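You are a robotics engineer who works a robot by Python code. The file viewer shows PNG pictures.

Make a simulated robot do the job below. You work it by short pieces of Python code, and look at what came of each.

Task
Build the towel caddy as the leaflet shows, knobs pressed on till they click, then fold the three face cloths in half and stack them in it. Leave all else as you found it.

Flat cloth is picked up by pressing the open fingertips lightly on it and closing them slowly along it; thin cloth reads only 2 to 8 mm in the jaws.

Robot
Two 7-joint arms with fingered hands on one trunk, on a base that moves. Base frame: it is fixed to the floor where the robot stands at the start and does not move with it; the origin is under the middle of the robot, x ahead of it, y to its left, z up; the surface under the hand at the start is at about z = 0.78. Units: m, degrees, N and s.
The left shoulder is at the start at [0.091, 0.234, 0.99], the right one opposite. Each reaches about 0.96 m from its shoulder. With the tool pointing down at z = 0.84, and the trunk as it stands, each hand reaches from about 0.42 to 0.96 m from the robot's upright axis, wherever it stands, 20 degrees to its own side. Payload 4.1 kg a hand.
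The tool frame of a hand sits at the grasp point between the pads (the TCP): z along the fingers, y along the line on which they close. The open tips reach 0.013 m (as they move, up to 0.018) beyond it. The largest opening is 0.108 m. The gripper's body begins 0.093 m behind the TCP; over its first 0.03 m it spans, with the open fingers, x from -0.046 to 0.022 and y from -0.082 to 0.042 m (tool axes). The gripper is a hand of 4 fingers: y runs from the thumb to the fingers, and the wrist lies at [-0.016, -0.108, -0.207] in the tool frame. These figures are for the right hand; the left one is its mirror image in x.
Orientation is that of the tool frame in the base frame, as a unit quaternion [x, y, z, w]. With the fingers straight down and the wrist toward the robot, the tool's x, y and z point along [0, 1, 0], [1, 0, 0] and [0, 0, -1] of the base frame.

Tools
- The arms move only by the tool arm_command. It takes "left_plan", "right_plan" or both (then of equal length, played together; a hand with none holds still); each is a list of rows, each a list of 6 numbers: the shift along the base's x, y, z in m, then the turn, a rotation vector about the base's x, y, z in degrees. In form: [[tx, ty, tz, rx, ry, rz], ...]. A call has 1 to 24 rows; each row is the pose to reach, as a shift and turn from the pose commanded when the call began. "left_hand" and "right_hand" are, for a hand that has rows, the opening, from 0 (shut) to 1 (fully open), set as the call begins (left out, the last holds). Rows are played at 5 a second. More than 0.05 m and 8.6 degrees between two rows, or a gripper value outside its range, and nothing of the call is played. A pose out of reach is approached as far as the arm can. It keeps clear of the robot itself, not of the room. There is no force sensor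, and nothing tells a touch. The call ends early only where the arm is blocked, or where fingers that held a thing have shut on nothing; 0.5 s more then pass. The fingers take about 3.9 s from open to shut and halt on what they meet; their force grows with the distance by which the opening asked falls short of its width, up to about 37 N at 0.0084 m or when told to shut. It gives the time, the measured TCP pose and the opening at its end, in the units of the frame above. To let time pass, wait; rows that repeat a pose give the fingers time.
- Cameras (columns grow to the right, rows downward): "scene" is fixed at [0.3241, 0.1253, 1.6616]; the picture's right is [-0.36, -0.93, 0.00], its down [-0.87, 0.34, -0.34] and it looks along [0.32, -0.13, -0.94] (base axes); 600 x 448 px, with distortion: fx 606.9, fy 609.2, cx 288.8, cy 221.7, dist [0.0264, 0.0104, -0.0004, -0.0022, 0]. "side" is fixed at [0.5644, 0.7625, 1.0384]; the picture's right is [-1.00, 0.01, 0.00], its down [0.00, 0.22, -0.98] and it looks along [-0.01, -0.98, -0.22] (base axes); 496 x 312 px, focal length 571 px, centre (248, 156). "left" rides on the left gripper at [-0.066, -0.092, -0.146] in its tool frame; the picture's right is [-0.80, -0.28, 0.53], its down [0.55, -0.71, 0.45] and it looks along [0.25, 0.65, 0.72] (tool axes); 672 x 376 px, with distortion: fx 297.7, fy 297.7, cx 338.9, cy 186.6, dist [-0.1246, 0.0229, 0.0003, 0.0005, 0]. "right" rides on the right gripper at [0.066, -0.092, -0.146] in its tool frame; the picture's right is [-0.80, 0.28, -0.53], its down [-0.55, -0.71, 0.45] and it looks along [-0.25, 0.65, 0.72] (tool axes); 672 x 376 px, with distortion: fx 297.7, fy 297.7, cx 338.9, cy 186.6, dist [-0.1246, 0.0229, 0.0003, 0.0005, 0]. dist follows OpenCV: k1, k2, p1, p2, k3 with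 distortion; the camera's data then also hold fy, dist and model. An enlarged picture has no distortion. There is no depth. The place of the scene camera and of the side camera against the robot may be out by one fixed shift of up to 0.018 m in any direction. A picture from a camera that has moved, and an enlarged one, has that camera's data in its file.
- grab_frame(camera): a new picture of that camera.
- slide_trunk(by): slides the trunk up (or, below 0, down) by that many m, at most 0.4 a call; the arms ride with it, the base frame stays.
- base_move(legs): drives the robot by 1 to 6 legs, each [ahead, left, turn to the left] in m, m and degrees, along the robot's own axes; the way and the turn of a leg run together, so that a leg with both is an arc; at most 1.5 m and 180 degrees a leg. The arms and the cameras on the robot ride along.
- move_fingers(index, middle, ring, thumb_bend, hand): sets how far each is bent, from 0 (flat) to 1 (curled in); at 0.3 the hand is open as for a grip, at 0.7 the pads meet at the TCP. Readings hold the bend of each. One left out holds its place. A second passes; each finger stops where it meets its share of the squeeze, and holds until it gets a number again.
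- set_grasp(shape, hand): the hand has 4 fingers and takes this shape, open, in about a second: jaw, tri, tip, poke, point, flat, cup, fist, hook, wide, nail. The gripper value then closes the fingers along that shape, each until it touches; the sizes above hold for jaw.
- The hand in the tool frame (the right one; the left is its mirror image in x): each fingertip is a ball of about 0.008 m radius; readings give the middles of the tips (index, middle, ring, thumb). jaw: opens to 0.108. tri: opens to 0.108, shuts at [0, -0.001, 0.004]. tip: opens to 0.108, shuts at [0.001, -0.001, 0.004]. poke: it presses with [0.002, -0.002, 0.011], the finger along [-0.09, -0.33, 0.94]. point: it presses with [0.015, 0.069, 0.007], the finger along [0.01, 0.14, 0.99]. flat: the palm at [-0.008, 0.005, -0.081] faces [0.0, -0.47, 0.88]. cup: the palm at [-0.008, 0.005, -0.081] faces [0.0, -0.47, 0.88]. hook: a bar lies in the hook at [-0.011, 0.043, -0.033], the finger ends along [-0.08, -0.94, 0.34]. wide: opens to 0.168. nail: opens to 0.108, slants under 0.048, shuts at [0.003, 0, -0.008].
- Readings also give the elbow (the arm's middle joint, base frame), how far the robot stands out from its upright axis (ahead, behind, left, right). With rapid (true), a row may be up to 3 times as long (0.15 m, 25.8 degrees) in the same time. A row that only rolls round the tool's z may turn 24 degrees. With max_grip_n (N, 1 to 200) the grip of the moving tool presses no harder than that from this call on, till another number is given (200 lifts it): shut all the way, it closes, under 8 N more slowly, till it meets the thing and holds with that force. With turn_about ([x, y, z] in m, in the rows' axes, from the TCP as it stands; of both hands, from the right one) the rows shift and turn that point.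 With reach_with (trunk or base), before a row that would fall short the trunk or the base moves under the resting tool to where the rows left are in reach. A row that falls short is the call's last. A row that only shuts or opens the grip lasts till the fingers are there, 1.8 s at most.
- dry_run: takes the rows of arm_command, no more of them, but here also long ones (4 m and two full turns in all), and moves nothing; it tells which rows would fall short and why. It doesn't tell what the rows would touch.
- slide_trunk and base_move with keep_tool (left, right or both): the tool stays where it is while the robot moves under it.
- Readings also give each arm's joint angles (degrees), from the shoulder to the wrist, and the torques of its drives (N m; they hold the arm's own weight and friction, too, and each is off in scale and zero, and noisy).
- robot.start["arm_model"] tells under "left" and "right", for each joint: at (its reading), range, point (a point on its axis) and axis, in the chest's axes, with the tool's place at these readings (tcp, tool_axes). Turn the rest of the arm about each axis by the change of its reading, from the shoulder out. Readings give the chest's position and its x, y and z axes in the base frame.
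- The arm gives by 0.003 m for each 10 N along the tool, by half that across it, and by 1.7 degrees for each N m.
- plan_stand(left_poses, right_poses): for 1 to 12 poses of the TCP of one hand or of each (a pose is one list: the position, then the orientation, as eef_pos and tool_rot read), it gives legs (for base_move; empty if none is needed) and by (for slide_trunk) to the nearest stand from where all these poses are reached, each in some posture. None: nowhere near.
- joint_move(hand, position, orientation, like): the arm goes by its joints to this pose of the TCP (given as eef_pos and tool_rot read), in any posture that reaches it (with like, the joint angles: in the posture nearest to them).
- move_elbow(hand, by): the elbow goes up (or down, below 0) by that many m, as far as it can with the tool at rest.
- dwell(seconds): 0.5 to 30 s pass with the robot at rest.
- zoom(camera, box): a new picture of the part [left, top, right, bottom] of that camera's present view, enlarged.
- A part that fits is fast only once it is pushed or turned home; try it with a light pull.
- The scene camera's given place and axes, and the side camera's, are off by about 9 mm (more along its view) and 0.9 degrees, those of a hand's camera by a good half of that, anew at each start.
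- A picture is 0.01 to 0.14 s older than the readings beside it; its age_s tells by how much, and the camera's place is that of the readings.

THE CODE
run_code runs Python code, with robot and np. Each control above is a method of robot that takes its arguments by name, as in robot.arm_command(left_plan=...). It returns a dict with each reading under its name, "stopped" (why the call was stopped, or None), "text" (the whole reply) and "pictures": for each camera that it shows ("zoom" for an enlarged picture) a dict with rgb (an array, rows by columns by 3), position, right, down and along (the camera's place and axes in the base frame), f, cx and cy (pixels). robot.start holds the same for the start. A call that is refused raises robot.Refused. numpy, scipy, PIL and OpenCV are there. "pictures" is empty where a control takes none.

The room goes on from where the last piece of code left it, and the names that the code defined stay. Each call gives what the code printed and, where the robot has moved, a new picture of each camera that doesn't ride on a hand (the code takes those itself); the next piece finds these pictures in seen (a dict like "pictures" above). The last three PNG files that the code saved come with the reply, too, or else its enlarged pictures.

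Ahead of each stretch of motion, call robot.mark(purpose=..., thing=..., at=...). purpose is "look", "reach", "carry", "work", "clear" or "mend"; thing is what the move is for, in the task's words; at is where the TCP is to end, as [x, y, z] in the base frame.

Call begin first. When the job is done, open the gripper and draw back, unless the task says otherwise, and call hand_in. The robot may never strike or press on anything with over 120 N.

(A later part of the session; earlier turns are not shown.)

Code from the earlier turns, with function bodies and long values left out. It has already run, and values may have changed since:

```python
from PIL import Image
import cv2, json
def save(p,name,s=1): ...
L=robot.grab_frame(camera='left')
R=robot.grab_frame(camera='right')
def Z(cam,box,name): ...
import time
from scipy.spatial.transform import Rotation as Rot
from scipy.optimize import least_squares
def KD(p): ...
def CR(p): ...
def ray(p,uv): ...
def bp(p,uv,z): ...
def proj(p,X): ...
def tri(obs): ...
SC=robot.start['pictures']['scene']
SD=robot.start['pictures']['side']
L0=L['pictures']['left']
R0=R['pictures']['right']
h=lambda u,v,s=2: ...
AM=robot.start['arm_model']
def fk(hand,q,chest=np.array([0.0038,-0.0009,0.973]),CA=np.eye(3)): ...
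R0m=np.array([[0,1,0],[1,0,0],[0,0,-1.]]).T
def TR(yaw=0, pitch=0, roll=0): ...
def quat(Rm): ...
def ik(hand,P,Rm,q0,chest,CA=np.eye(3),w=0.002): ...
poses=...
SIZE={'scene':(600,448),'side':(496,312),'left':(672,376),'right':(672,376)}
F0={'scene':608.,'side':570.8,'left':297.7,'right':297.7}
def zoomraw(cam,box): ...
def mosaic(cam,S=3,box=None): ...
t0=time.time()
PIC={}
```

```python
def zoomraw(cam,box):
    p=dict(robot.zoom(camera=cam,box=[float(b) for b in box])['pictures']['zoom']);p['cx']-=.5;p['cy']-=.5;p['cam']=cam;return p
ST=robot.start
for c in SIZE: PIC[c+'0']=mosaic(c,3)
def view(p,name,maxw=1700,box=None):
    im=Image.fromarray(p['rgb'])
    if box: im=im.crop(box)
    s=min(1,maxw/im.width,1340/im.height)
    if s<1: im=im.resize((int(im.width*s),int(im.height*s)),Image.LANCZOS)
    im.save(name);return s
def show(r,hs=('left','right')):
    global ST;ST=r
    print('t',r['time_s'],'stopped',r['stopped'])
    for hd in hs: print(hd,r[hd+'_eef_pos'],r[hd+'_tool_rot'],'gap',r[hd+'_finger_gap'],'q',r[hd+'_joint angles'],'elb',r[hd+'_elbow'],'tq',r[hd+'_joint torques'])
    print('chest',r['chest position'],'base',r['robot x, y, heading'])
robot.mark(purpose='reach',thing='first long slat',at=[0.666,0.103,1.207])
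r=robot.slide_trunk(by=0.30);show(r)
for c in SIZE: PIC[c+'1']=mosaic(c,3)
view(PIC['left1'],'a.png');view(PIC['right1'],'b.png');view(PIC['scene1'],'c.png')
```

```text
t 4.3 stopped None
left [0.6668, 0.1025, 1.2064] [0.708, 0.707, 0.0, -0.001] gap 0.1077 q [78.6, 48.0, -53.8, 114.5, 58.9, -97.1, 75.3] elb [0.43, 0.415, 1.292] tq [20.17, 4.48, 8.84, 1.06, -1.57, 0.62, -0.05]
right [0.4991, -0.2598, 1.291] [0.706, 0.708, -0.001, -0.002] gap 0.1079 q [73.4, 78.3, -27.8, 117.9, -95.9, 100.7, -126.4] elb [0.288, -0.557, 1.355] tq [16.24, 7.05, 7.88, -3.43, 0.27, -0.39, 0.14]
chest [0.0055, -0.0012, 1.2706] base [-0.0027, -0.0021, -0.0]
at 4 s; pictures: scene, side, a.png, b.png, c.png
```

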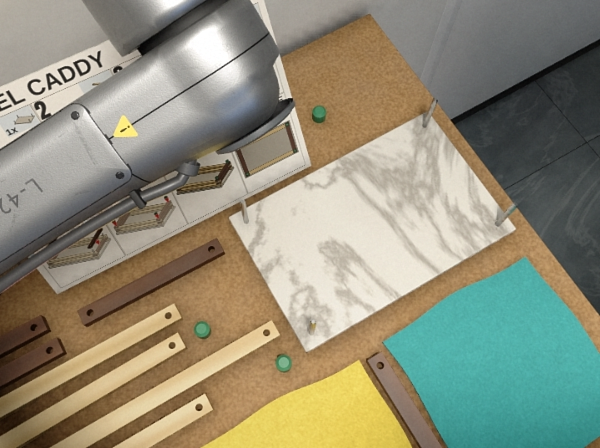

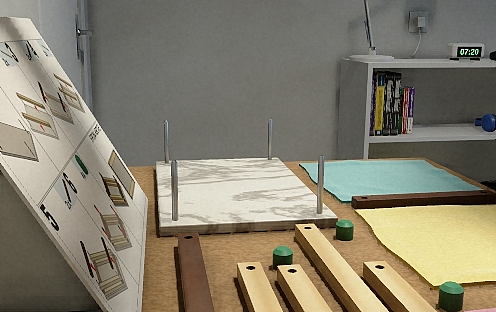

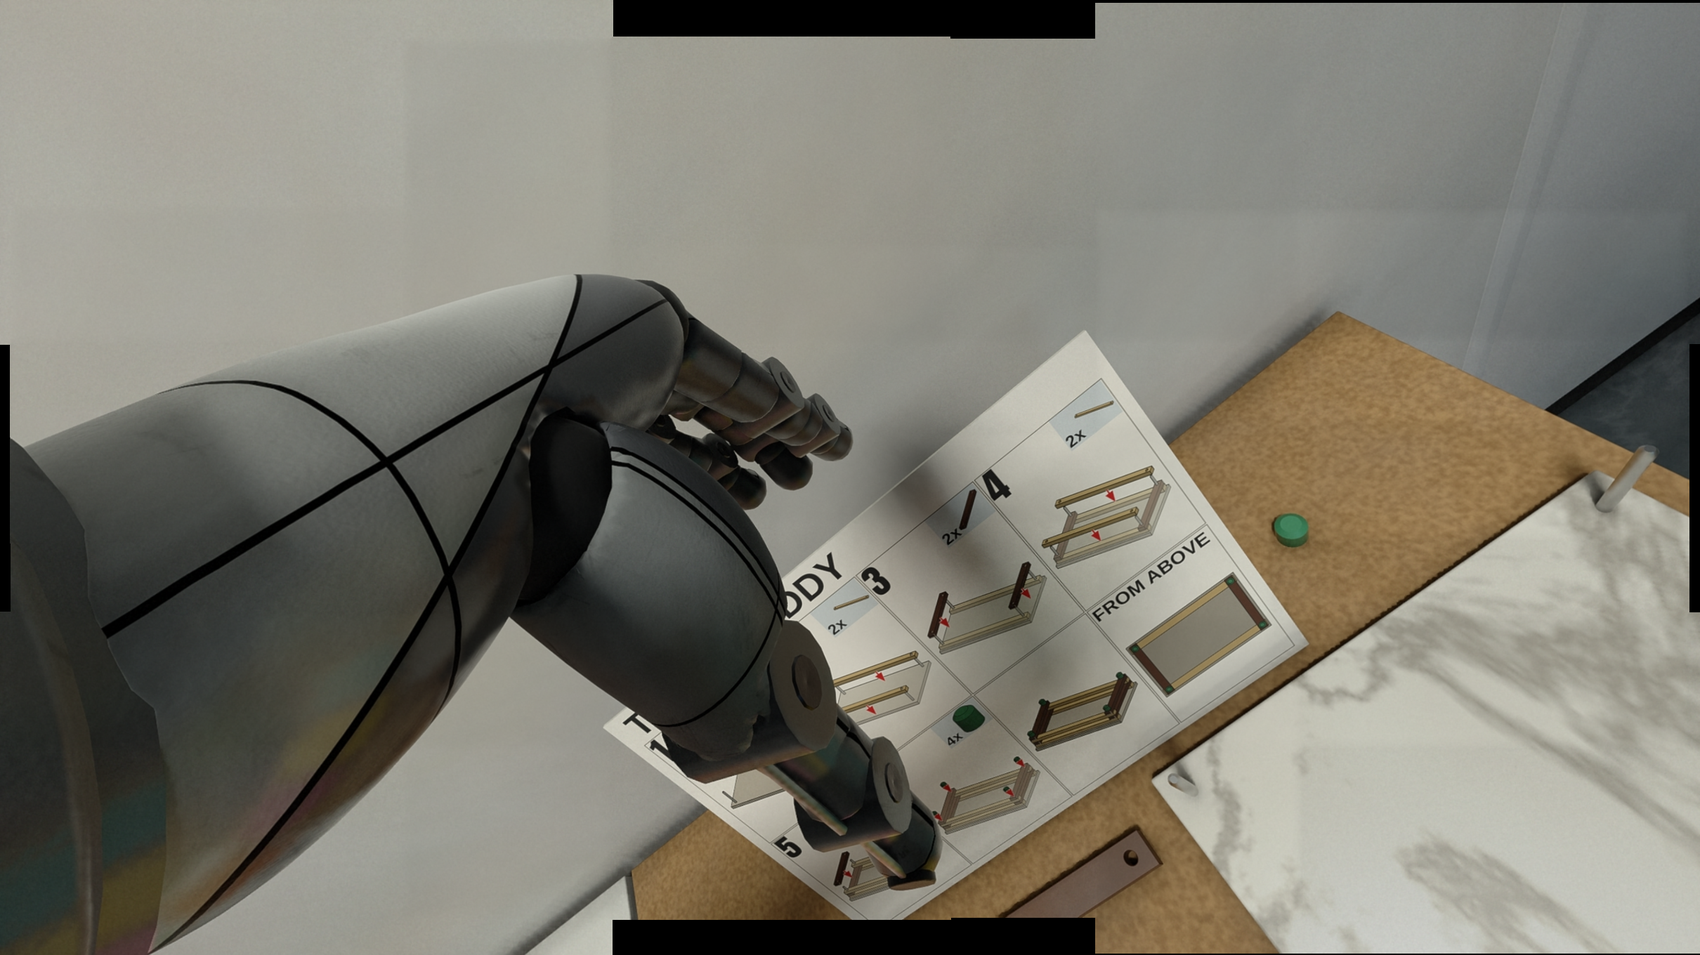

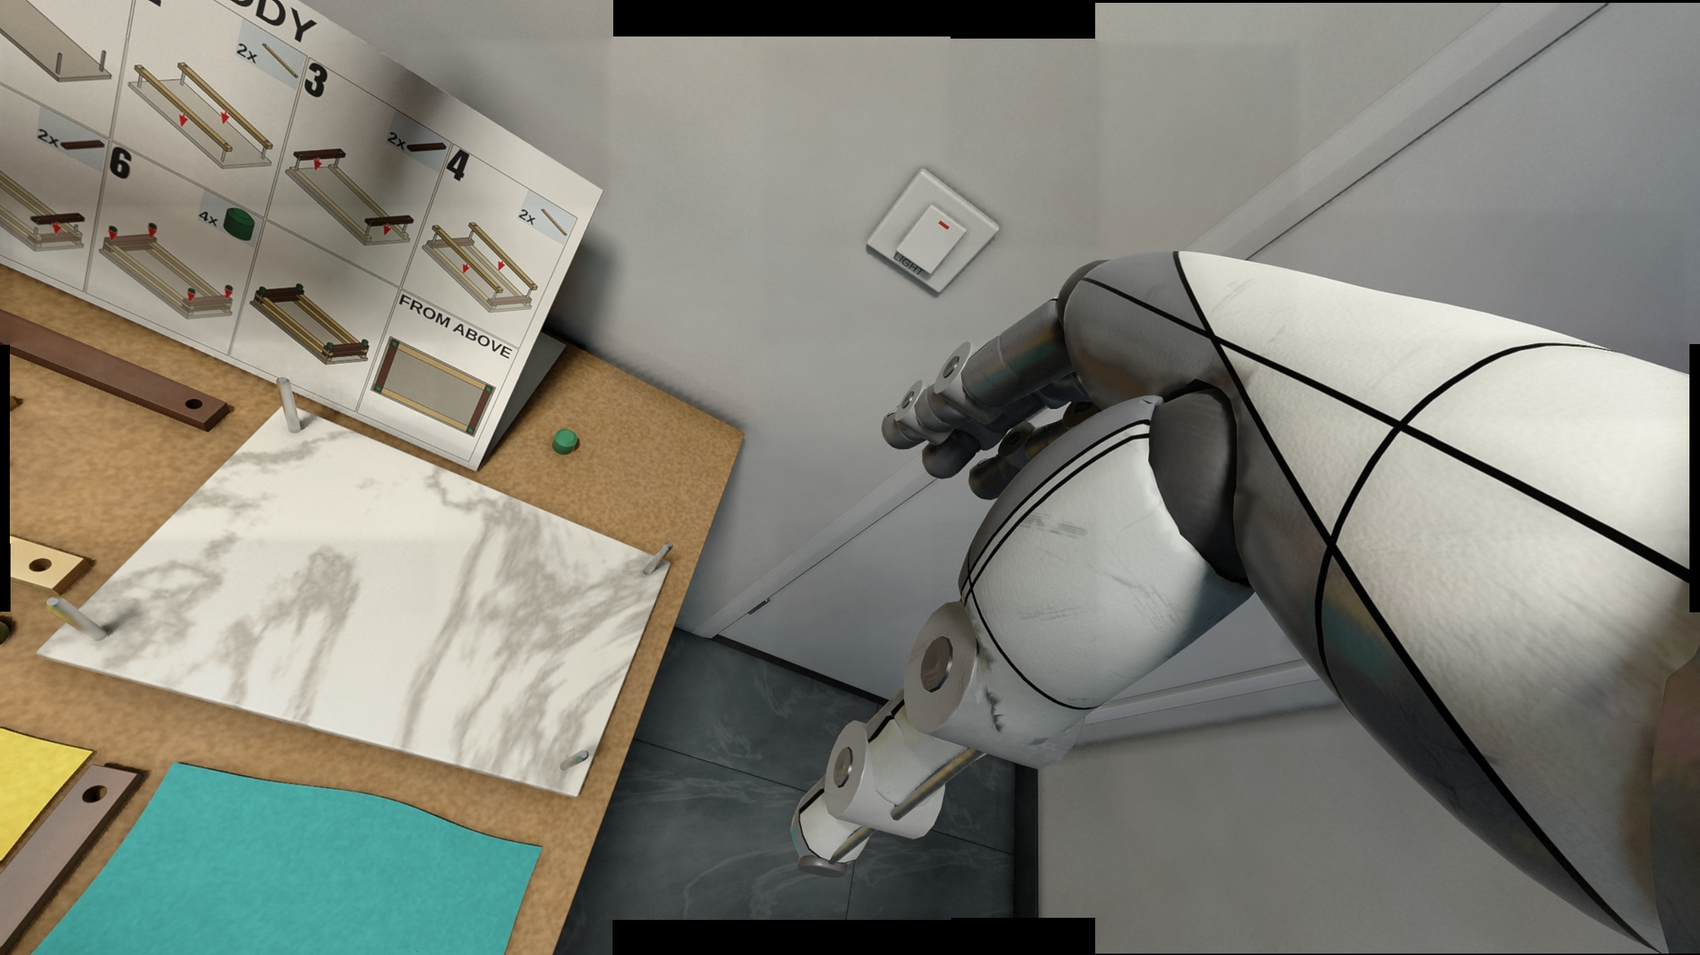

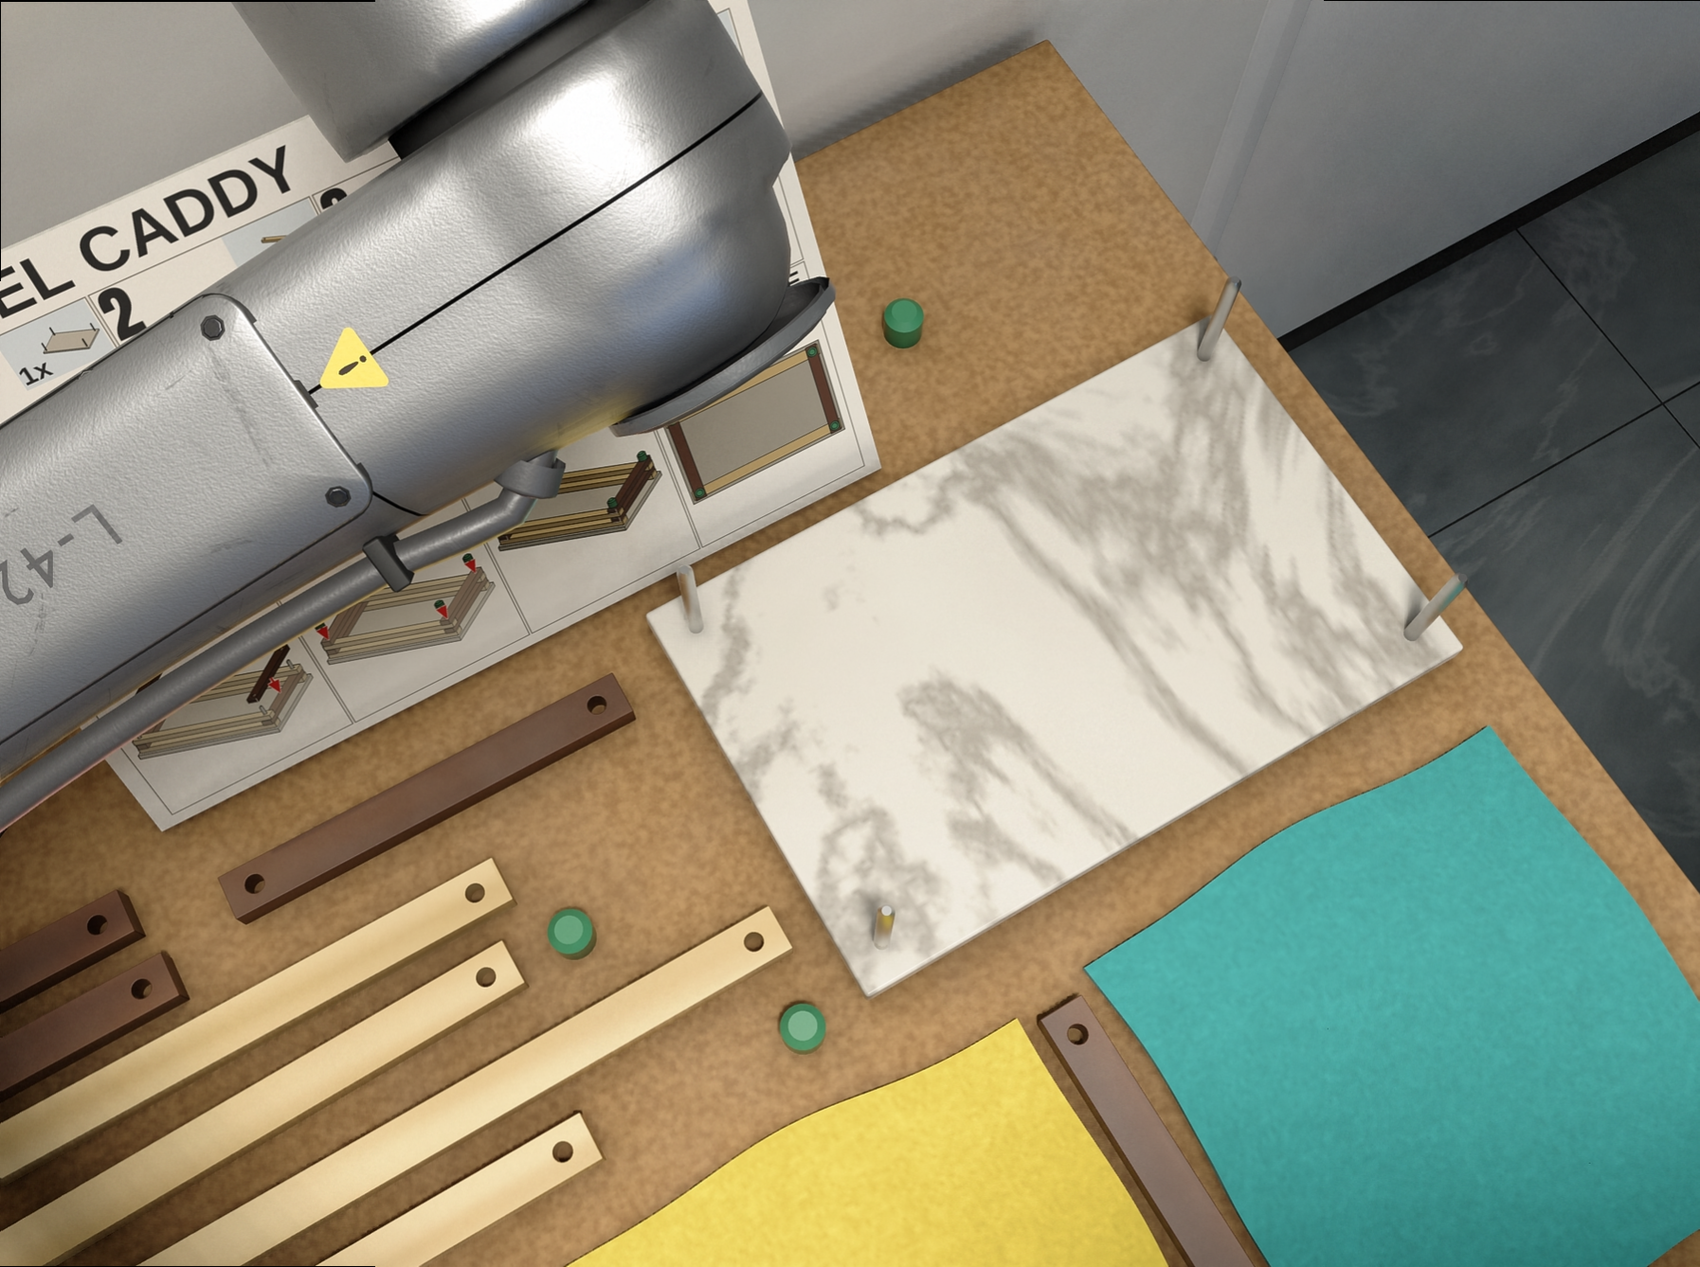

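```python
CAL={c:np.zeros(6) for c in SIZE}   # rotvec, shift in the camera's own frame
def cpose(p,cal=None,shot=None):
    d=(cal or CAL)[p['cam']]+(shot if shot is not None else p.get('shot',np.zeros(6)))
    if '_R' not in p: p['_R']=CR(p)
    Rn=p['_R']; return Rot.from_rotvec(d[:3]).as_matrix().T@Rn, np.array(p['position'])+Rn.T@d[3:]
def P2(p,X,pose=None):
    Rm,o=pose or cpose(p);Xc=(np.atleast_2d(X)-o)@Rm.T
    return Xc[:,:2]/Xc[:,2:]*p['f']+[p['cx'],p['cy']]
def RAY(p,uv):
    Rm,o=cpose(p);uv=np.atleast_2d(uv).astype(float);d=np.c_[(uv-[p['cx'],p['cy']])/p['f'],np.ones(len(uv))]@Rm
    return o,d/np.linalg.norm(d,axis=1)[:,None]
def BP(p,uv,z):
    o,d=RAY(p,uv);return np.squeeze(o+d*((z-o[2])/d[:,2])[:,None])
def TRI(obs):
    A=np.zeros((3,3));b=np.zeros(3);rs=[]
    for p,uv in obs:
        o,d=RAY(p,uv);d=d[0];M=np.eye(3)-np.outer(d,d);A+=M;b+=M@o;rs.append((o,M))
    X=np.linalg.solve(A,b); return X,[round(float(np.linalg.norm(M@(X-o)))*1000,1) for o,M in rs]
def rect(p,O,U,V,w,hh,res):
    # image whose pixel (i,j) is O+U*i*res+V*j*res
    Rm,o=cpose(p);K=np.array([[p['f'],0,p['cx']],[0,p['f'],p['cy']],[0,0,1]])
    H=K@Rm@np.c_[np.array(U)*res,np.array(V)*res,np.array(O)-o]
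    im=cv2.warpPerspective(p['rgb'],H,(w,hh),flags=cv2.INTER_LINEAR|cv2.WARP_INVERSE_MAP)
    jj,ii=np.mgrid[:hh,:w];im[(H[2,0]*ii+H[2,1]*jj+H[2,2])<=0.01]=0
    return im,H
def top(p,z,x0,x1,y0,y1,res=0.0005):
    # top view: up = +x, left = +y
    return rect(p,(x1,y1,z),(0,-1,0),(-1,0,0),int((y1-y0)/res),int((x1-x0)/res),res)
k=1794/1700;kh=2420/1700
S1=PIC['scene1'];print(S1['rgb'].shape)
# leaflet corners
for nm,ob in dict(lfBR=[(S1,np.array((881,468))*k),(PIC['right1'],np.array((478,471))*kh),(PIC['left1'],np.array((1307,645))*kh),(PIC['side1'],(443,596))],lfTR=[(PIC['right1'],np.array((602,190))*kh),(PIC['left1'],np.array((1086,331))*kh)]).items(): print(nm,TRI(ob))
ims=[top(PIC[n],0.80,0.40,0.76,-0.33,0.15,0.001)[0] for n in('scene1','side1','left0','left1','right0','right1')]
Image.fromarray(np.vstack([np.hstack(ims[:3]),np.hstack(ims[3:])])).save('a.png')
```

```text
(1338, 1794, 3)
lfBR (array([ 0.6979, -0.0476,  0.7922]), [11.0, 3.8, 10.1, 6.8])
lfTR (array([ 0.8391, -0.0245,  1.0558]), [4.2, 4.2])
at 4 s; pictures: a.png
```

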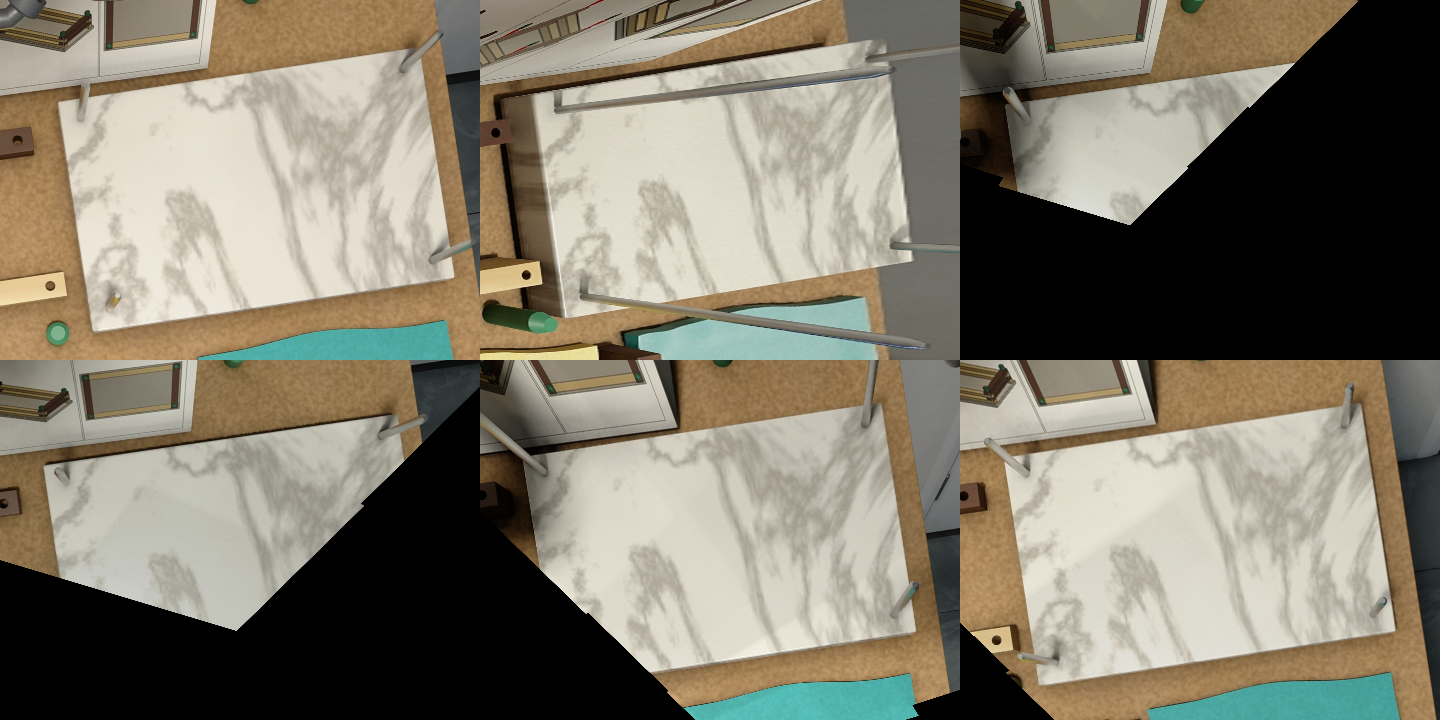

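```python
def hp(im,s=6):
    g=np.log(cv2.cvtColor(im,cv2.COLOR_RGB2GRAY).astype(np.float32)+10)
    g=cv2.GaussianBlur(g,(0,0),1.0);return g-cv2.GaussianBlur(g,(0,0),s)
def subpix(c):
    j,i=np.unravel_index(c.argmax(),c.shape)
    if i in(0,c.shape[1]-1) or j in(0,c.shape[0]-1): return None
    g=np.array([c[j,i+1]-c[j,i-1],c[j+1,i]-c[j-1,i]])/2
    xy=(c[j+1,i+1]-c[j+1,i-1]-c[j-1,i+1]+c[j-1,i-1])/4
    Hh=np.array([[c[j,i+1]+c[j,i-1]-2*c[j,i],xy],[xy,c[j+1,i]+c[j-1,i]-2*c[j,i]]]);ev=np.linalg.eigvalsh(-Hh)
    if ev[0]<=0: return None
    d=-np.linalg.solve(Hh,g)
    if abs(d).max()>1.2: return None
    return np.array([i,j])+d,c[j,i],ev
def match(names,plane,kind,res=0.0006,hw=22,sr=45,step=30,thr=0.72,mask=None):
    O,U,V,W,Hh=plane;w,hh=int(W/res),int(Hh/res)
    R_=[rect(PIC[n],O,U,V,w,hh,res) for n in names];G=[hp(r[0]) for r in R_];Bk=[cv2.dilate((r[0].sum(2)==0).astype(np.uint8),np.ones((15,15),np.uint8)) for r in R_]
    out=[]
    for j in range(hw+sr,hh-hw-sr,step):
        for i in range(hw+sr,w-hw-sr,step):
            X=np.array(O)+res*(i*np.array(U)+j*np.array(V))
            if mask and not mask(X): continue
            if Bk[0][j-hw:j+hw+1,i-hw:i+hw+1].any(): continue
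            T=G[0][j-hw:j+hw+1,i-hw:i+hw+1]
            if T.std()<0.006: continue
            hm=lambda H,x:(H@np.r_[x,1])[:2]/(H@np.r_[x,1])[2]
            ob={names[0]:hm(R_[0][1],(i,j))}
            for n,g,r,b in list(zip(names,G,R_,Bk))[1:]:
                s=subpix(cv2.matchTemplate(g[j-hw-sr:j+hw+sr+1,i-hw-sr:i+hw+sr+1],T,cv2.TM_CCOEFF_NORMED))
                if s is None or s[1]<thr or s[2][0]<0.008: continue
                x=s[0]+[i-sr,j-sr]
                if b[int(x[1])-hw:int(x[1])+hw,int(x[0])-hw:int(x[0])+hw].any(): continue
                ob[n]=hm(r[1],x)
            if len(ob)>1: out.append(dict(kind=kind,X=X,ob=ob))
    return out
def hplane(z,x0,x1,y0,y1): return ((x1,y1,z),(0,-1,0),(-1,0,0),y1-y0,x1-x0)
def cad(X,c=(0.577,-0.098),th=8.7):
    t=np.radians(th);d=np.array(X[:2])-c;return d@[np.cos(t),np.sin(t)],d@[-np.sin(t),np.cos(t)]
names=['scene1','left0','left1','right0','right1']
TM=match(names,hplane(0.80,0.38,0.78,-0.35,0.17),'plate',mask=lambda X:abs(cad(X)[0])<0.095 and abs(cad(X)[1])<0.15)
bl=np.array([0.645,0.37,0.79]);br=np.array([0.698,-0.048,0.79]);U=(br-bl)/np.linalg.norm(br-bl);Vv=br-np.array([0.839,-0.0245,1.056]);Vv-=U*(Vv@U);Vv/=np.linalg.norm(Vv)
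LP=(bl-Vv*0.32-U*0.02,U,Vv,0.46,0.34)
TL=match(['scene0','scene1','left0','left1','right0','right1','side1'],LP,'free',thr=0.8)+match(['right1','left0','left1','right0','side1'],LP,'free',thr=0.8)
TT=match(names,hplane(0.786,0.3,0.95,-0.36,0.3),'table',thr=0.6,mask=lambda X:(abs(cad(X)[0])>0.13 or abs(cad(X)[1])>0.195))
from collections import Counter
for T in(TM,TL,TT): print(len(T),Counter(n for t in T for n in t['ob']))
```

```text
125 Counter({'scene1': 125, 'right1': 122, 'right0': 109, 'left1': 64, 'left0': 22})
398 Counter({'right1': 363, 'left1': 306, 'scene0': 199, 'side1': 181, 'left0': 180, 'scene1': 36, 'right0': 15})
289 Counter({'scene1': 289, 'right1': 228, 'left1': 158, 'right0': 152, 'left0': 101})
at 4 s; pictures: none, as the robot has not moved
```

```python
GL={'plate':0.80,'table':0.786}
def BA(tracks,iters=1,verbose=True,extra=None,shot_t=0.0005,shot_r=0.0012):
    views=sorted({n for t in tracks for n in t['ob']});hv=[n for n in views if PIC[n]['cam'] in('left','right')]
    cams=list(SIZE);kinds=list(GL)
    ti=np.array([i for i,t in enumerate(tracks) for n in t['ob']]);vi=np.array([views.index(n) for t in tracks for n in t['ob']])
    uv=np.array([u for t in tracks for u in t['ob'].values()],float);tw=np.array([t.get('w',1.) for t in tracks])
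    ff=np.array([PIC[n]['f'] for n in views])[vi];cc=np.array([[PIC[n]['cx'],PIC[n]['cy']] for n in views])[vi]
    nd=np.c_[(uv-cc)/ff[:,None],np.ones(len(uv))]
    kk=np.array([kinds.index(t['kind']) if t['kind'] in kinds else -1 for t in tracks])
    x0=np.r_[np.concatenate([CAL[c] for c in cams]),[GL[k] for k in kinds],np.concatenate([PIC[n].get('shot',np.zeros(6)) for n in hv])]
    W=np.ones(len(uv));rng=np.ones(len(uv))*0.6
    def un(x):
        cal={c:x[6*i:6*i+6] for i,c in enumerate(cams)};o=24+len(kinds);sh={n:x[o+6*i:o+6*i+6] for i,n in enumerate(hv)};return cal,x[24:o],sh
    def core(x):
        cal,zs,sh=un(x);ps=[cpose(PIC[n],cal,sh.get(n,np.zeros(6))) for n in views]
        Rm=np.array([p[0] for p in ps])[vi];o=np.array([p[1] for p in ps])[vi]
        d=np.einsum('ni,nij->nj',nd,Rm);d/=np.linalg.norm(d,axis=1)[:,None]
        M=(np.eye(3)-d[:,:,None]*d[:,None,:])*W[:,None,None]
        A=np.zeros((len(tracks),3,3));b=np.zeros((len(tracks),3));np.add.at(A,ti,M);np.add.at(b,ti,np.einsum('nij,nj->ni',M,o))
        m=kk>=0;A[m,2,2]+=1e3;b[m,2]+=1e3*zs[kk[m]];A+=1e-9*np.eye(3)
        X=np.linalg.solve(A,b[...,None])[...,0];Xc=np.einsum('nij,nj->ni',Rm,X[ti]-o)
        return (Xc[:,:2]/Xc[:,2:]-nd[:,:2])*Xc[:,2:]*1000,X
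    def f(x):
        cal,zs,sh=un(x);e,_=core(x)
        pr=[np.r_[cal[c][:3]/np.radians(.9 if c in('scene','side') else .5),cal[c][3:]/(.012 if c in('scene','side') else .005)] for c in cams]+[np.r_[s[:3]/shot_r,s[3:]/shot_t] for s in sh.values()]
        ex=extra(cal,sh,dict(zip(kinds,zs))) if extra else []
        return np.r_[(e*(np.sqrt(W)*tw[ti])[:,None]).ravel()/0.4,np.concatenate(pr),ex]
    x=x0
    for it,c in enumerate([5,2,1,.5,.4,.4][-iters:]):
        e=np.linalg.norm(core(x)[0],axis=1);W=1/(1+(e/c)**2) if (it>0 or iters<6) else W
        s=least_squares(f,x,x_scale=0.001,max_nfev=8);x=s.x
    cal,zs,sh=un(x);CAL.update({c:v.copy() for c,v in cal.items()});GL.update(dict(zip(kinds,zs)))
    for n in sh: PIC[n]['shot']=sh[n].copy()
    e,X=core(x);e=np.linalg.norm(e,axis=1)
    for t,Xi in zip(tracks,X): t['X']=Xi
    if verbose:
        sd=np.sqrt(np.diag(np.linalg.inv(s.jac.T@s.jac)))
        for i,c in enumerate(cams): print(c,np.degrees(CAL[c][:3]).round(2),(CAL[c][3:]*1000).round(1),'sd',(sd[6*i+3:6*i+6]*1000).round(1))
        print({k:round(v,4) for k,v in GL.items()},sd[24:24+len(kinds)])
        for i,n in enumerate(views): print(n,(vi==i).sum(),'med mm',np.median(e[vi==i]).round(2),(np.r_[np.degrees(sh[n][:3]),sh[n][3:]*1000].round(2) if n in sh else ''))
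    return e
s1=lambda u,v:np.array((u+.5,v+.5))*1794/1700-.5
MAN=[dict(kind='free',w=2,ob={'scene1':a,'side1':np.array(b,float)}) for a,b in [
 (s1(753.5,941.5),(923,684)),(s1(562.5,1151.5),(1139,801)),(s1(485.5,977),(876,813)),(s1(474.5,892.5),(752,804)),(s1(596.5,705),(565,712)),(s1(1077,1033.5),(1093,594)),
 (s1(802,1025),(1034,663)),(s1(568.5,929),(848,743)),(s1(886.5,911),(964,467)),(s1(1462,647),(833,474)),(s1(868,994),(1013,654))]]
TRK=TM+TL+TT+MAN
e=BA(TRK,6)
for t in MAN: print(TRI([(PIC[n],u) for n,u in t['ob'].items()]))
```

```text
scene [ 0.29 -0.44  0.06] [-4.5  6.9 12.3] sd [3.4 3.3 3.4]
side [ 0.16  0.58 -0.18] [-0.3  0.  -9.3] sd [5.1 3.4 3.5]
left [ 0.19 -0.13 -0.46] [-0.6 -3.3 -1.6] sd [3.3 3.3 3.3]
right [-0.1   0.02  0.  ] [-0.3  1.8 -0. ] sd [3.3 3.3 3.4]
{'plate': np.float64(0.8034), 'table': np.float64(0.7879)} [0.0034 0.0034]
left0 303 med mm 0.08 [-0.01 -0.   -0.   -0.27 -0.27  0.02]
left1 528 med mm 0.07 [ 0.01 -0.   -0.    0.26  0.24 -0.04]
right0 276 med mm 0.06 [ 0.01  0.03 -0.   -0.09 -0.17 -0.15]
right1 713 med mm 0.08 [-0.01 -0.03  0.    0.09  0.18  0.15]
scene0 199 med mm 0.1 
scene1 461 med mm 0.09 
side1 192 med mm 0.2 
(array([0.4779, 0.1103, 0.803 ]), [0.0, 0.0])
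(array([0.4183, 0.2283, 0.8032]), [0.0, 0.0])
(array([0.5091, 0.2375, 0.8032]), [0.0, 0.0])
(array([0.5506, 0.2302, 0.8033]), [0.1, 0.1])
(array([0.6209, 0.1427, 0.8034]), [0.1, 0.1])
(array([ 0.3801, -0.0187,  0.8024]), [0.1, 0.1])
(array([0.4312, 0.1028, 0.8094]), [0.1, 0.1])
(array([0.5151, 0.1921, 0.81  ]), [0.0, 0.0])
(array([0.455 , 0.052 , 0.8807]), [0.2, 0.2])
(array([ 0.4871, -0.2858,  0.8012]), [0.1, 0.1])
(array([0.4339, 0.0676, 0.8014]), [0.3, 0.3])
at 4 s; pictures: none, as the robot has not moved
```

```python
CAMT={'left':np.array([-0.066,-0.092,-0.146]),'right':np.array([0.066,-0.092,-0.146])}
def tool(st,hd): return np.array(st[hd+'_eef_pos']),Rot.from_quat(st[hd+'_tool_rot']).as_matrix()
def tips(st,hd):
    P,Rm=tool(st,hd);return P+np.array(st[hd+'_fingertips'])@Rm.T
def crop(p,X,rad,S=None,out=400):
    u=P2(p,X)[0];Rm,o=cpose(p);zc=((X-o)@Rm.T)[2];r=rad/zc*p['f'];s=out/(2*r)
    M=np.array([[s,0,out/2-s*u[0]],[0,s,out/2-s*u[1]]]);q=dict(p);q.update(rgb=cv2.warpAffine(p['rgb'],M,(out,out),flags=cv2.INTER_CUBIC),f=p['f']*s,cx=s*p['cx']+M[0,2],cy=s*p['cy']+M[1,2]);return q
def sphere(p,X,r):
    o=cpose(p)[1];d=(X-o)/np.linalg.norm(X-o);a=np.cross(d,[0,0,1.]);a/=np.linalg.norm(a);b=np.cross(d,a);t=np.linspace(0,2*np.pi,40)
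    return X+r*(np.outer(np.cos(t),a)+np.outer(np.sin(t),b))
def draw(q,X,col=(255,0,0),im=None):
    im=q['rgb'] if im is None else im
    cv2.polylines(im,[(P2(q,X)*16).astype(np.int32)],False,col,1,cv2.LINE_AA,4)
def gam(im,g=0.6): return (255*(im/255.)**g).astype(np.uint8)
def grid(ims,n,name):
    ims=list(ims)
    while len(ims)%n: ims.append(np.zeros_like(ims[0]))
    Image.fromarray(np.vstack([np.hstack(ims[i:i+n]) for i in range(0,len(ims),n)])).save(name)
ims=[]
for n,st,hd,ii in [('left1',ST,'left',(0,3)),('right1',ST,'right',(0,3)),('side0',robot.start,'left',(0,3)),('side0',robot.start,'right',(0,)),('scene0',robot.start,'right',(0,3))]:
    T=tips(st,hd)
    for i in ii:
        q=crop(PIC[n],T[i],0.028,out=440);q['rgb']=gam(q['rgb'])
        for t in T: draw(q,sphere(q,t,0.008))
        ims.append(q['rgb'])
grid(ims,3,'a.png')
```

```text
at 4 s; pictures: a.png
```

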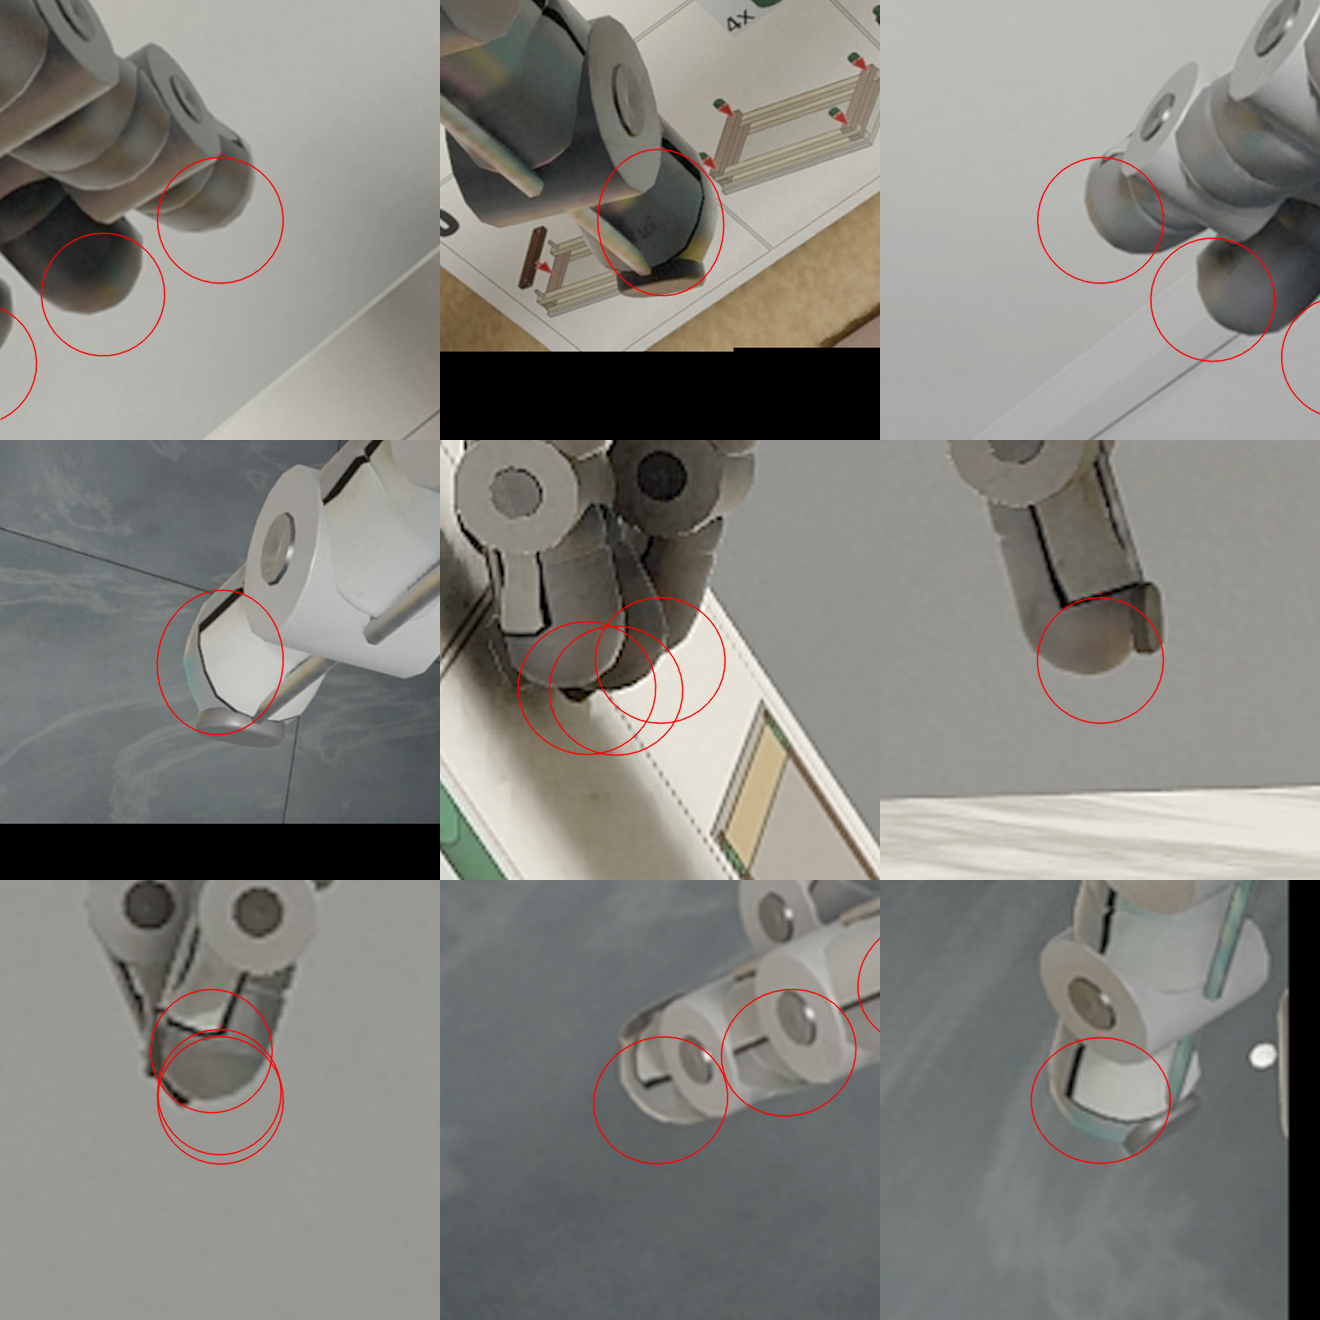

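```python
ST1=ST;FT=[]
for n,st,hd,ic,i,uv in [('left1',ST1,'left',0,0,(192,169)),('left1',ST1,'left',0,1,(80,252)),('right1',ST1,'right',0,0,(269,191)),('right1',ST1,'right',0,1,(379,272)),('side0',robot.start,'left',3,3,(208,172)),('side0',robot.start,'left',0,2,(120,182)),('side0',robot.start,'right',0,0,(215,158))]:
    T=tips(st,hd);q=crop(PIC[n],T[ic],0.028,out=440);p=PIC[n]
    FT.append((n,T[i],(np.array(uv)-[q['cx'],q['cy']])/q['f']))
def ftres(cal,sh,zs):
    o=[]
    for n,X,nd in FT:
        Rm,c=cpose(PIC[n],cal,np.zeros(6));Xc=Rm@(X-c);o.append((Xc[:2]-nd*Xc[2])*1000/0.8)
    return np.concatenate(o)
e=BA(TRK,3,extra=ftres);print(ftres(CAL,0,0).round(1))
ims=[]
for n,st,hd,ii in [('left1',ST,'left',(0,3)),('right1',ST,'right',(0,3)),('side0',robot.start,'left',(0,3)),('side0',robot.start,'right',(0,)),('scene0',robot.start,'right',(0,3))]:
    T=tips(st,hd)
    for i in ii:
        q=crop(PIC[n],T[i],0.028,out=440);q['rgb']=gam(q['rgb'])
        for t in T: draw(q,sphere(q,t,0.008))
        ims.append(q['rgb'])
grid(ims,3,'a.png')
for t in MAN: print(TRI([(PIC[n],u) for n,u in t['ob'].items()]))
```

```text
scene [ 0.27 -0.48 -0.08] [-4.4 11.4 18.8] sd [1.  0.6 1. ]
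side [ 0.14  0.44 -0.27] [ 3.7  6.9 -8.2] sd [1.6 0.9 1.2]
left [ 0.09 -0.19 -0.56] [2.8 2.2 2.7] sd [0.5 0.5 0.6]
right [-0.04 -0.05 -0.1 ] [-5.5  5.5  4.2] sd [0.6 0.5 0.9]
{'plate': np.float64(0.7964), 'table': np.float64(0.7809)} [0.0005 0.0005]
left0 303 med mm 0.08 [-0.   -0.   -0.   -0.3  -0.33 -0.08]
left1 528 med mm 0.07 [ 0.01  0.   -0.01  0.33  0.24  0.11]
right0 276 med mm 0.06 [ 0.01  0.03 -0.    0.05 -0.25 -0.25]
right1 713 med mm 0.08 [-0.   -0.02 -0.    0.08  0.14  0.27]
scene0 199 med mm 0.1 
scene1 461 med mm 0.08 
side1 192 med mm 0.2 
[ 0.5  0.7 -0.6 -0.3 -0.5  0.2 -0.1  0.3 -0.9 -1.4  1.   0.6 -0.6  0.5]
(array([0.4756, 0.1112, 0.7961]), [0.0, 0.0])
(array([0.4158, 0.229 , 0.7964]), [0.0, 0.0])
(array([0.5065, 0.2384, 0.7963]), [0.0, 0.0])
(array([0.548 , 0.2312, 0.7964]), [0.1, 0.1])
(array([0.6184, 0.144 , 0.7964]), [0.1, 0.1])
(array([ 0.3783, -0.0179,  0.7956]), [0.1, 0.1])
(array([0.429 , 0.1037, 0.8025]), [0.2, 0.2])
(array([0.5126, 0.193 , 0.8031]), [0.0, 0.0])
(array([0.453 , 0.053 , 0.8738]), [0.3, 0.3])
(array([ 0.4859, -0.2846,  0.7941]), [0.1, 0.1])
(array([0.4318, 0.0685, 0.7945]), [0.3, 0.3])
at 4 s; pictures: a.png
```

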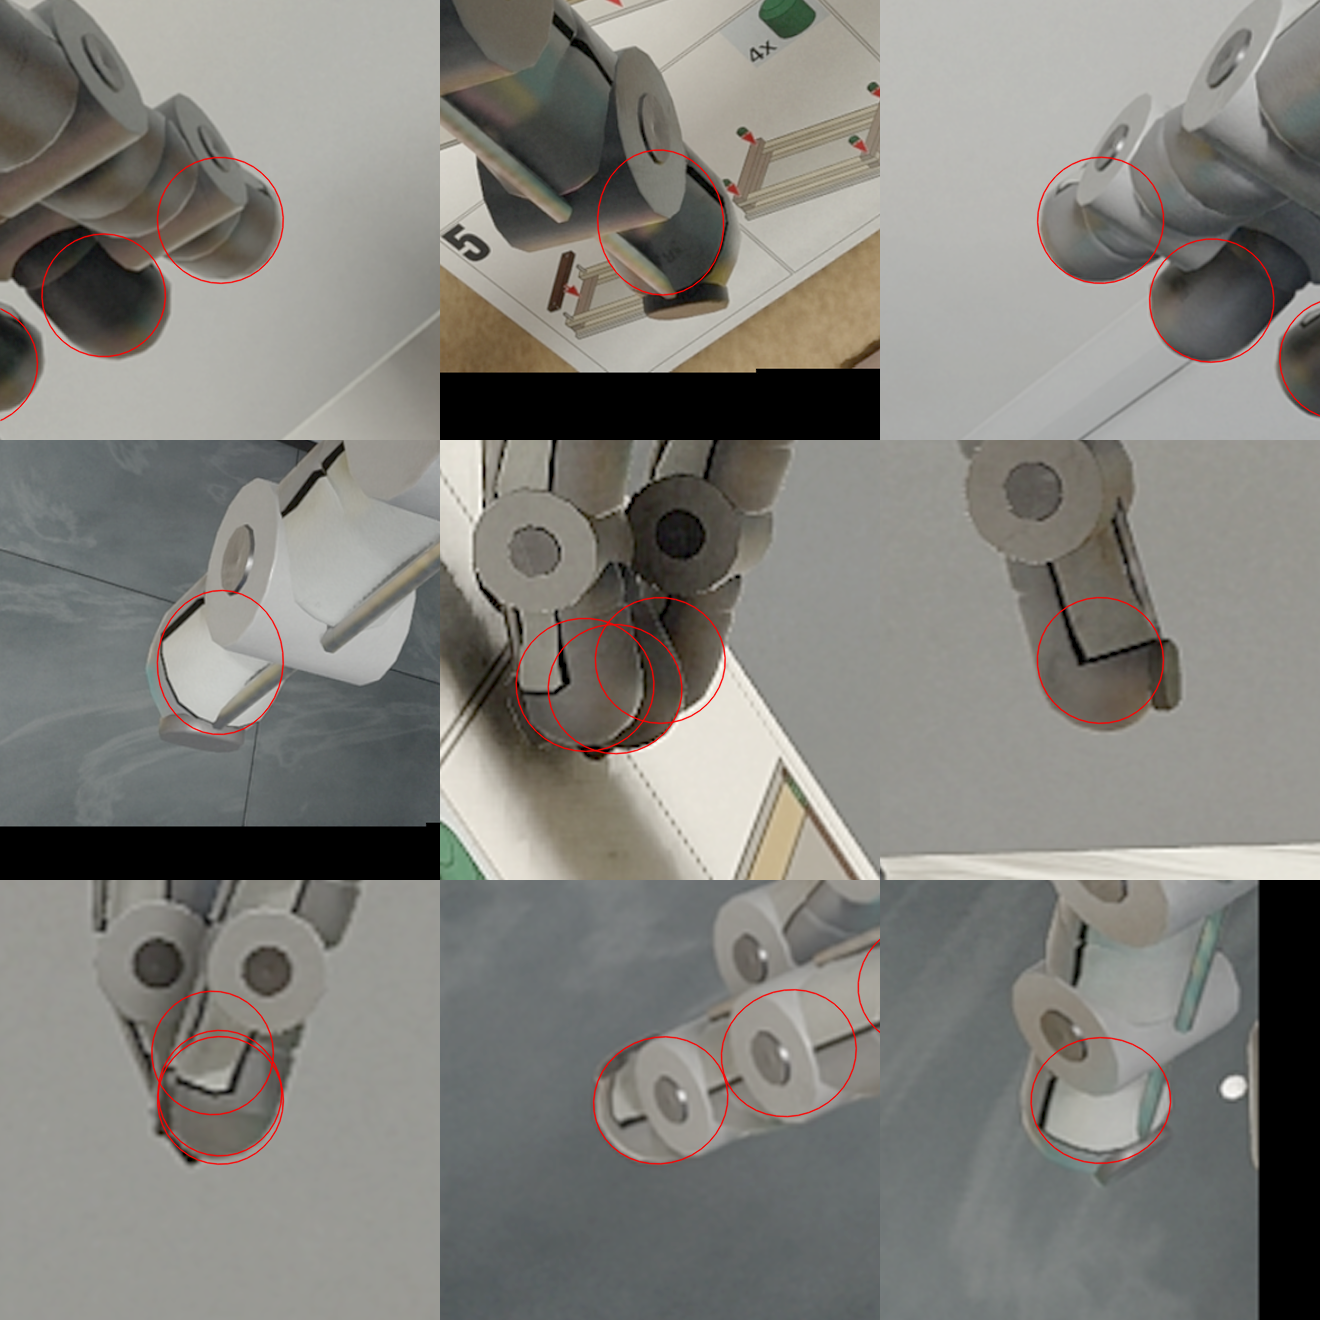

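```python
from scipy.ndimage import map_coordinates, gaussian_filter1d
def edgefit(model,x0,ps,srs=(3,1.5,1,0.8),prior=None,gmin=3.,ret=False,vis=None):
    x=np.array(x0,float);poses=[cpose(p) for p in ps]
    for p in ps:
        if '_g' not in p: p['_g']=cv2.GaussianBlur((255*(p['rgb']/255.)**0.7).astype(np.float32),(0,0),0.7)
    for sr in srs:
        data=[]
        for p,po in zip(ps,poses):
            Ls=model(x,po[1]);X=np.vstack(Ls);u=P2(p,X,po);tg=np.vstack([np.gradient(P2(p,l,po),axis=0) for l in Ls]);tg/=np.linalg.norm(tg,axis=1)[:,None]+1e-9
            n=np.c_[-tg[:,1],tg[:,0]];mm=((X-po[1])@po[0].T)[:,2]/p['f']*1000
            s=np.linspace(-1,1,41)[None,:]*np.maximum(sr/np.abs(mm),2.0)[:,None]
            prof=0
            for a in(-1.5,0,1.5):
                c=u[:,None,:]+s[...,None]*n[:,None,:]+a*tg[:,None,:]
                smp=lambda c:cv2.remap(p['_g'],c[...,0].astype(np.float32),c[...,1].astype(np.float32),cv2.INTER_CUBIC)
                prof=prof+(smp(c+0.6*n[:,None,:])-smp(c-0.6*n[:,None,:]))/3.6
            g=gaussian_filter1d(np.linalg.norm(prof,axis=2),1.0,axis=1);k=g.argmax(1);ar=np.arange(len(k));Hh,W=p['rgb'].shape[:2]
            ok=(k>0)&(k<40)&(g[ar,k]>gmin)&(u[:,0]>8)&(u[:,1]>8)&(u[:,0]<W-8)&(u[:,1]<Hh-8)&(mm>0)
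            if vis is not None: ok&=vis(p,X,u)
            kk=np.clip(k,1,39);a,b,c=g[ar,kk-1],g[ar,kk],g[ar,kk+1];off=np.clip((a-c)/(2*(a-2*b+c)-1e-9),-1,1)
            sk=s[ar,kk]+off*(s[:,1]-s[:,0]);data.append((ok,u+sk[:,None]*n,n,mm))
        def f(x,pr=True):
            o=[(((P2(p,np.vstack(model(x,po[1])),po)-t)*n).sum(1)*mm)[ok] for p,po,(ok,t,n,mm) in zip(ps,poses,data)]
            if not pr: return o
            return np.concatenate(o+([np.atleast_1d(prior(x))] if prior else []))
        nr=sum(d[0].sum() for d in data)
        c=max(sr/5,0.15);w=np.ones(len(f(x)))
        for it in range(6):
            if it>0: r=f(x);w[:nr]=1/np.sqrt(1+(r[:nr]/c)**2)
            x=least_squares(lambda y:f(y)*w,x,x_scale=0.001,max_nfev=6).x
    info=[(int((abs(r)<0.4).sum()),len(d[0]),round(float(np.median(abs(r))),2) if len(r) else None) for r,d in zip(f(x,False),data)]
    return x,info
def seg(a,b,n): return np.array(a)+np.linspace(0.04,0.96,n)[:,None]*(np.array(b)-np.array(a))
def circ(c,r,n=20,Rm=np.eye(3)):
    t=np.linspace(0,2*np.pi,n);return np.array(c)+r*np.c_[np.cos(t),np.sin(t),0*t]@Rm.T
def cyl(xy,r,z0,z1,o,n=20):
    d=np.array([xy[0]-o[0],xy[1]-o[1],0]);d/=np.linalg.norm(d);a=np.array([-d[1],d[0],0])
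    return [seg(np.r_[xy,z0]+s*r*a,np.r_[xy,z1]+s*r*a,n) for s in(-1,1)]
POST={}
for nm,xy in dict(NL=(0.453,0.053),NR=(0.503,-0.264),FR=(0.692,-0.234),FL=(0.641,0.092)).items():
    POST[nm]=xy
k=1794/1700
g0={'NL':BP(S1,s1(883,942),0.7964),'NR':BP(S1,s1(1411,635),0.7964),'FR':BP(S1,s1(1205,354),0.7964),'FL':BP(S1,s1(696,627),0.7964)}
VS=['scene1','side1','left0','left1','right0','right1']
for nm in g0:
    x,info=edgefit(lambda x,o:cyl(x[:2],x[2],0.802,0.866,o),[*g0[nm][:2],0.0035],[PIC[v] for v in VS],gmin=2);POST[nm]=x[:2];print(nm,x,info)
for a,b in[('NL','NR'),('FL','FR'),('NL','FL'),('NR','FR')]:
    d=POST[a]-POST[b];print(a,b,np.linalg.norm(d),np.degrees(np.arctan2(d[1],d[0])))
ims=[]
for nm in POST:
  for v in ['scene1','side1','right1']:
    q=crop(PIC[v],np.r_[POST[nm],0.85],0.04,out=330)
    for l in cyl(POST[nm],0.0035,0.7964,0.874,cpose(q)[1]): draw(q,l)
    ims.append(q['rgb'])
grid(ims,3,'a.png')
p=zoomraw('side',(300,145,345,175));view(p,'b.png')
```

```text
NL [0.4532 0.053  0.004 ] [(40, 40, 0.06), (37, 40, 0.2), (0, 40, None), (0, 40, None), (0, 40, None), (10, 40, 0.47)]
NR [ 0.5019 -0.2625  0.0039] [(40, 40, 0.13), (17, 40, 0.47), (0, 40, None), (0, 40, None), (32, 40, 0.07), (40, 40, 0.05)]
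FR [ 0.6893 -0.2337  0.0037] [(22, 40, 0.27), (14, 40, 0.82), (0, 40, None), (28, 40, 0.11), (35, 40, 0.12), (26, 40, 0.17)]
FL [0.6403 0.0822 0.004 ] [(33, 40, 0.06), (40, 40, 0.13), (38, 40, 0.05), (40, 40, 0.05), (37, 40, 0.1), (30, 40, 0.13)]
NL NR 0.3192980364333133 98.76726350174974
FL FR 0.31968946502268436 98.8063702991366
NL FL 0.18938190536595081 -171.13627826558056
NR FR 0.18959985245256164 -171.25465373264805
at 4 s; pictures: a.png, b.png
```

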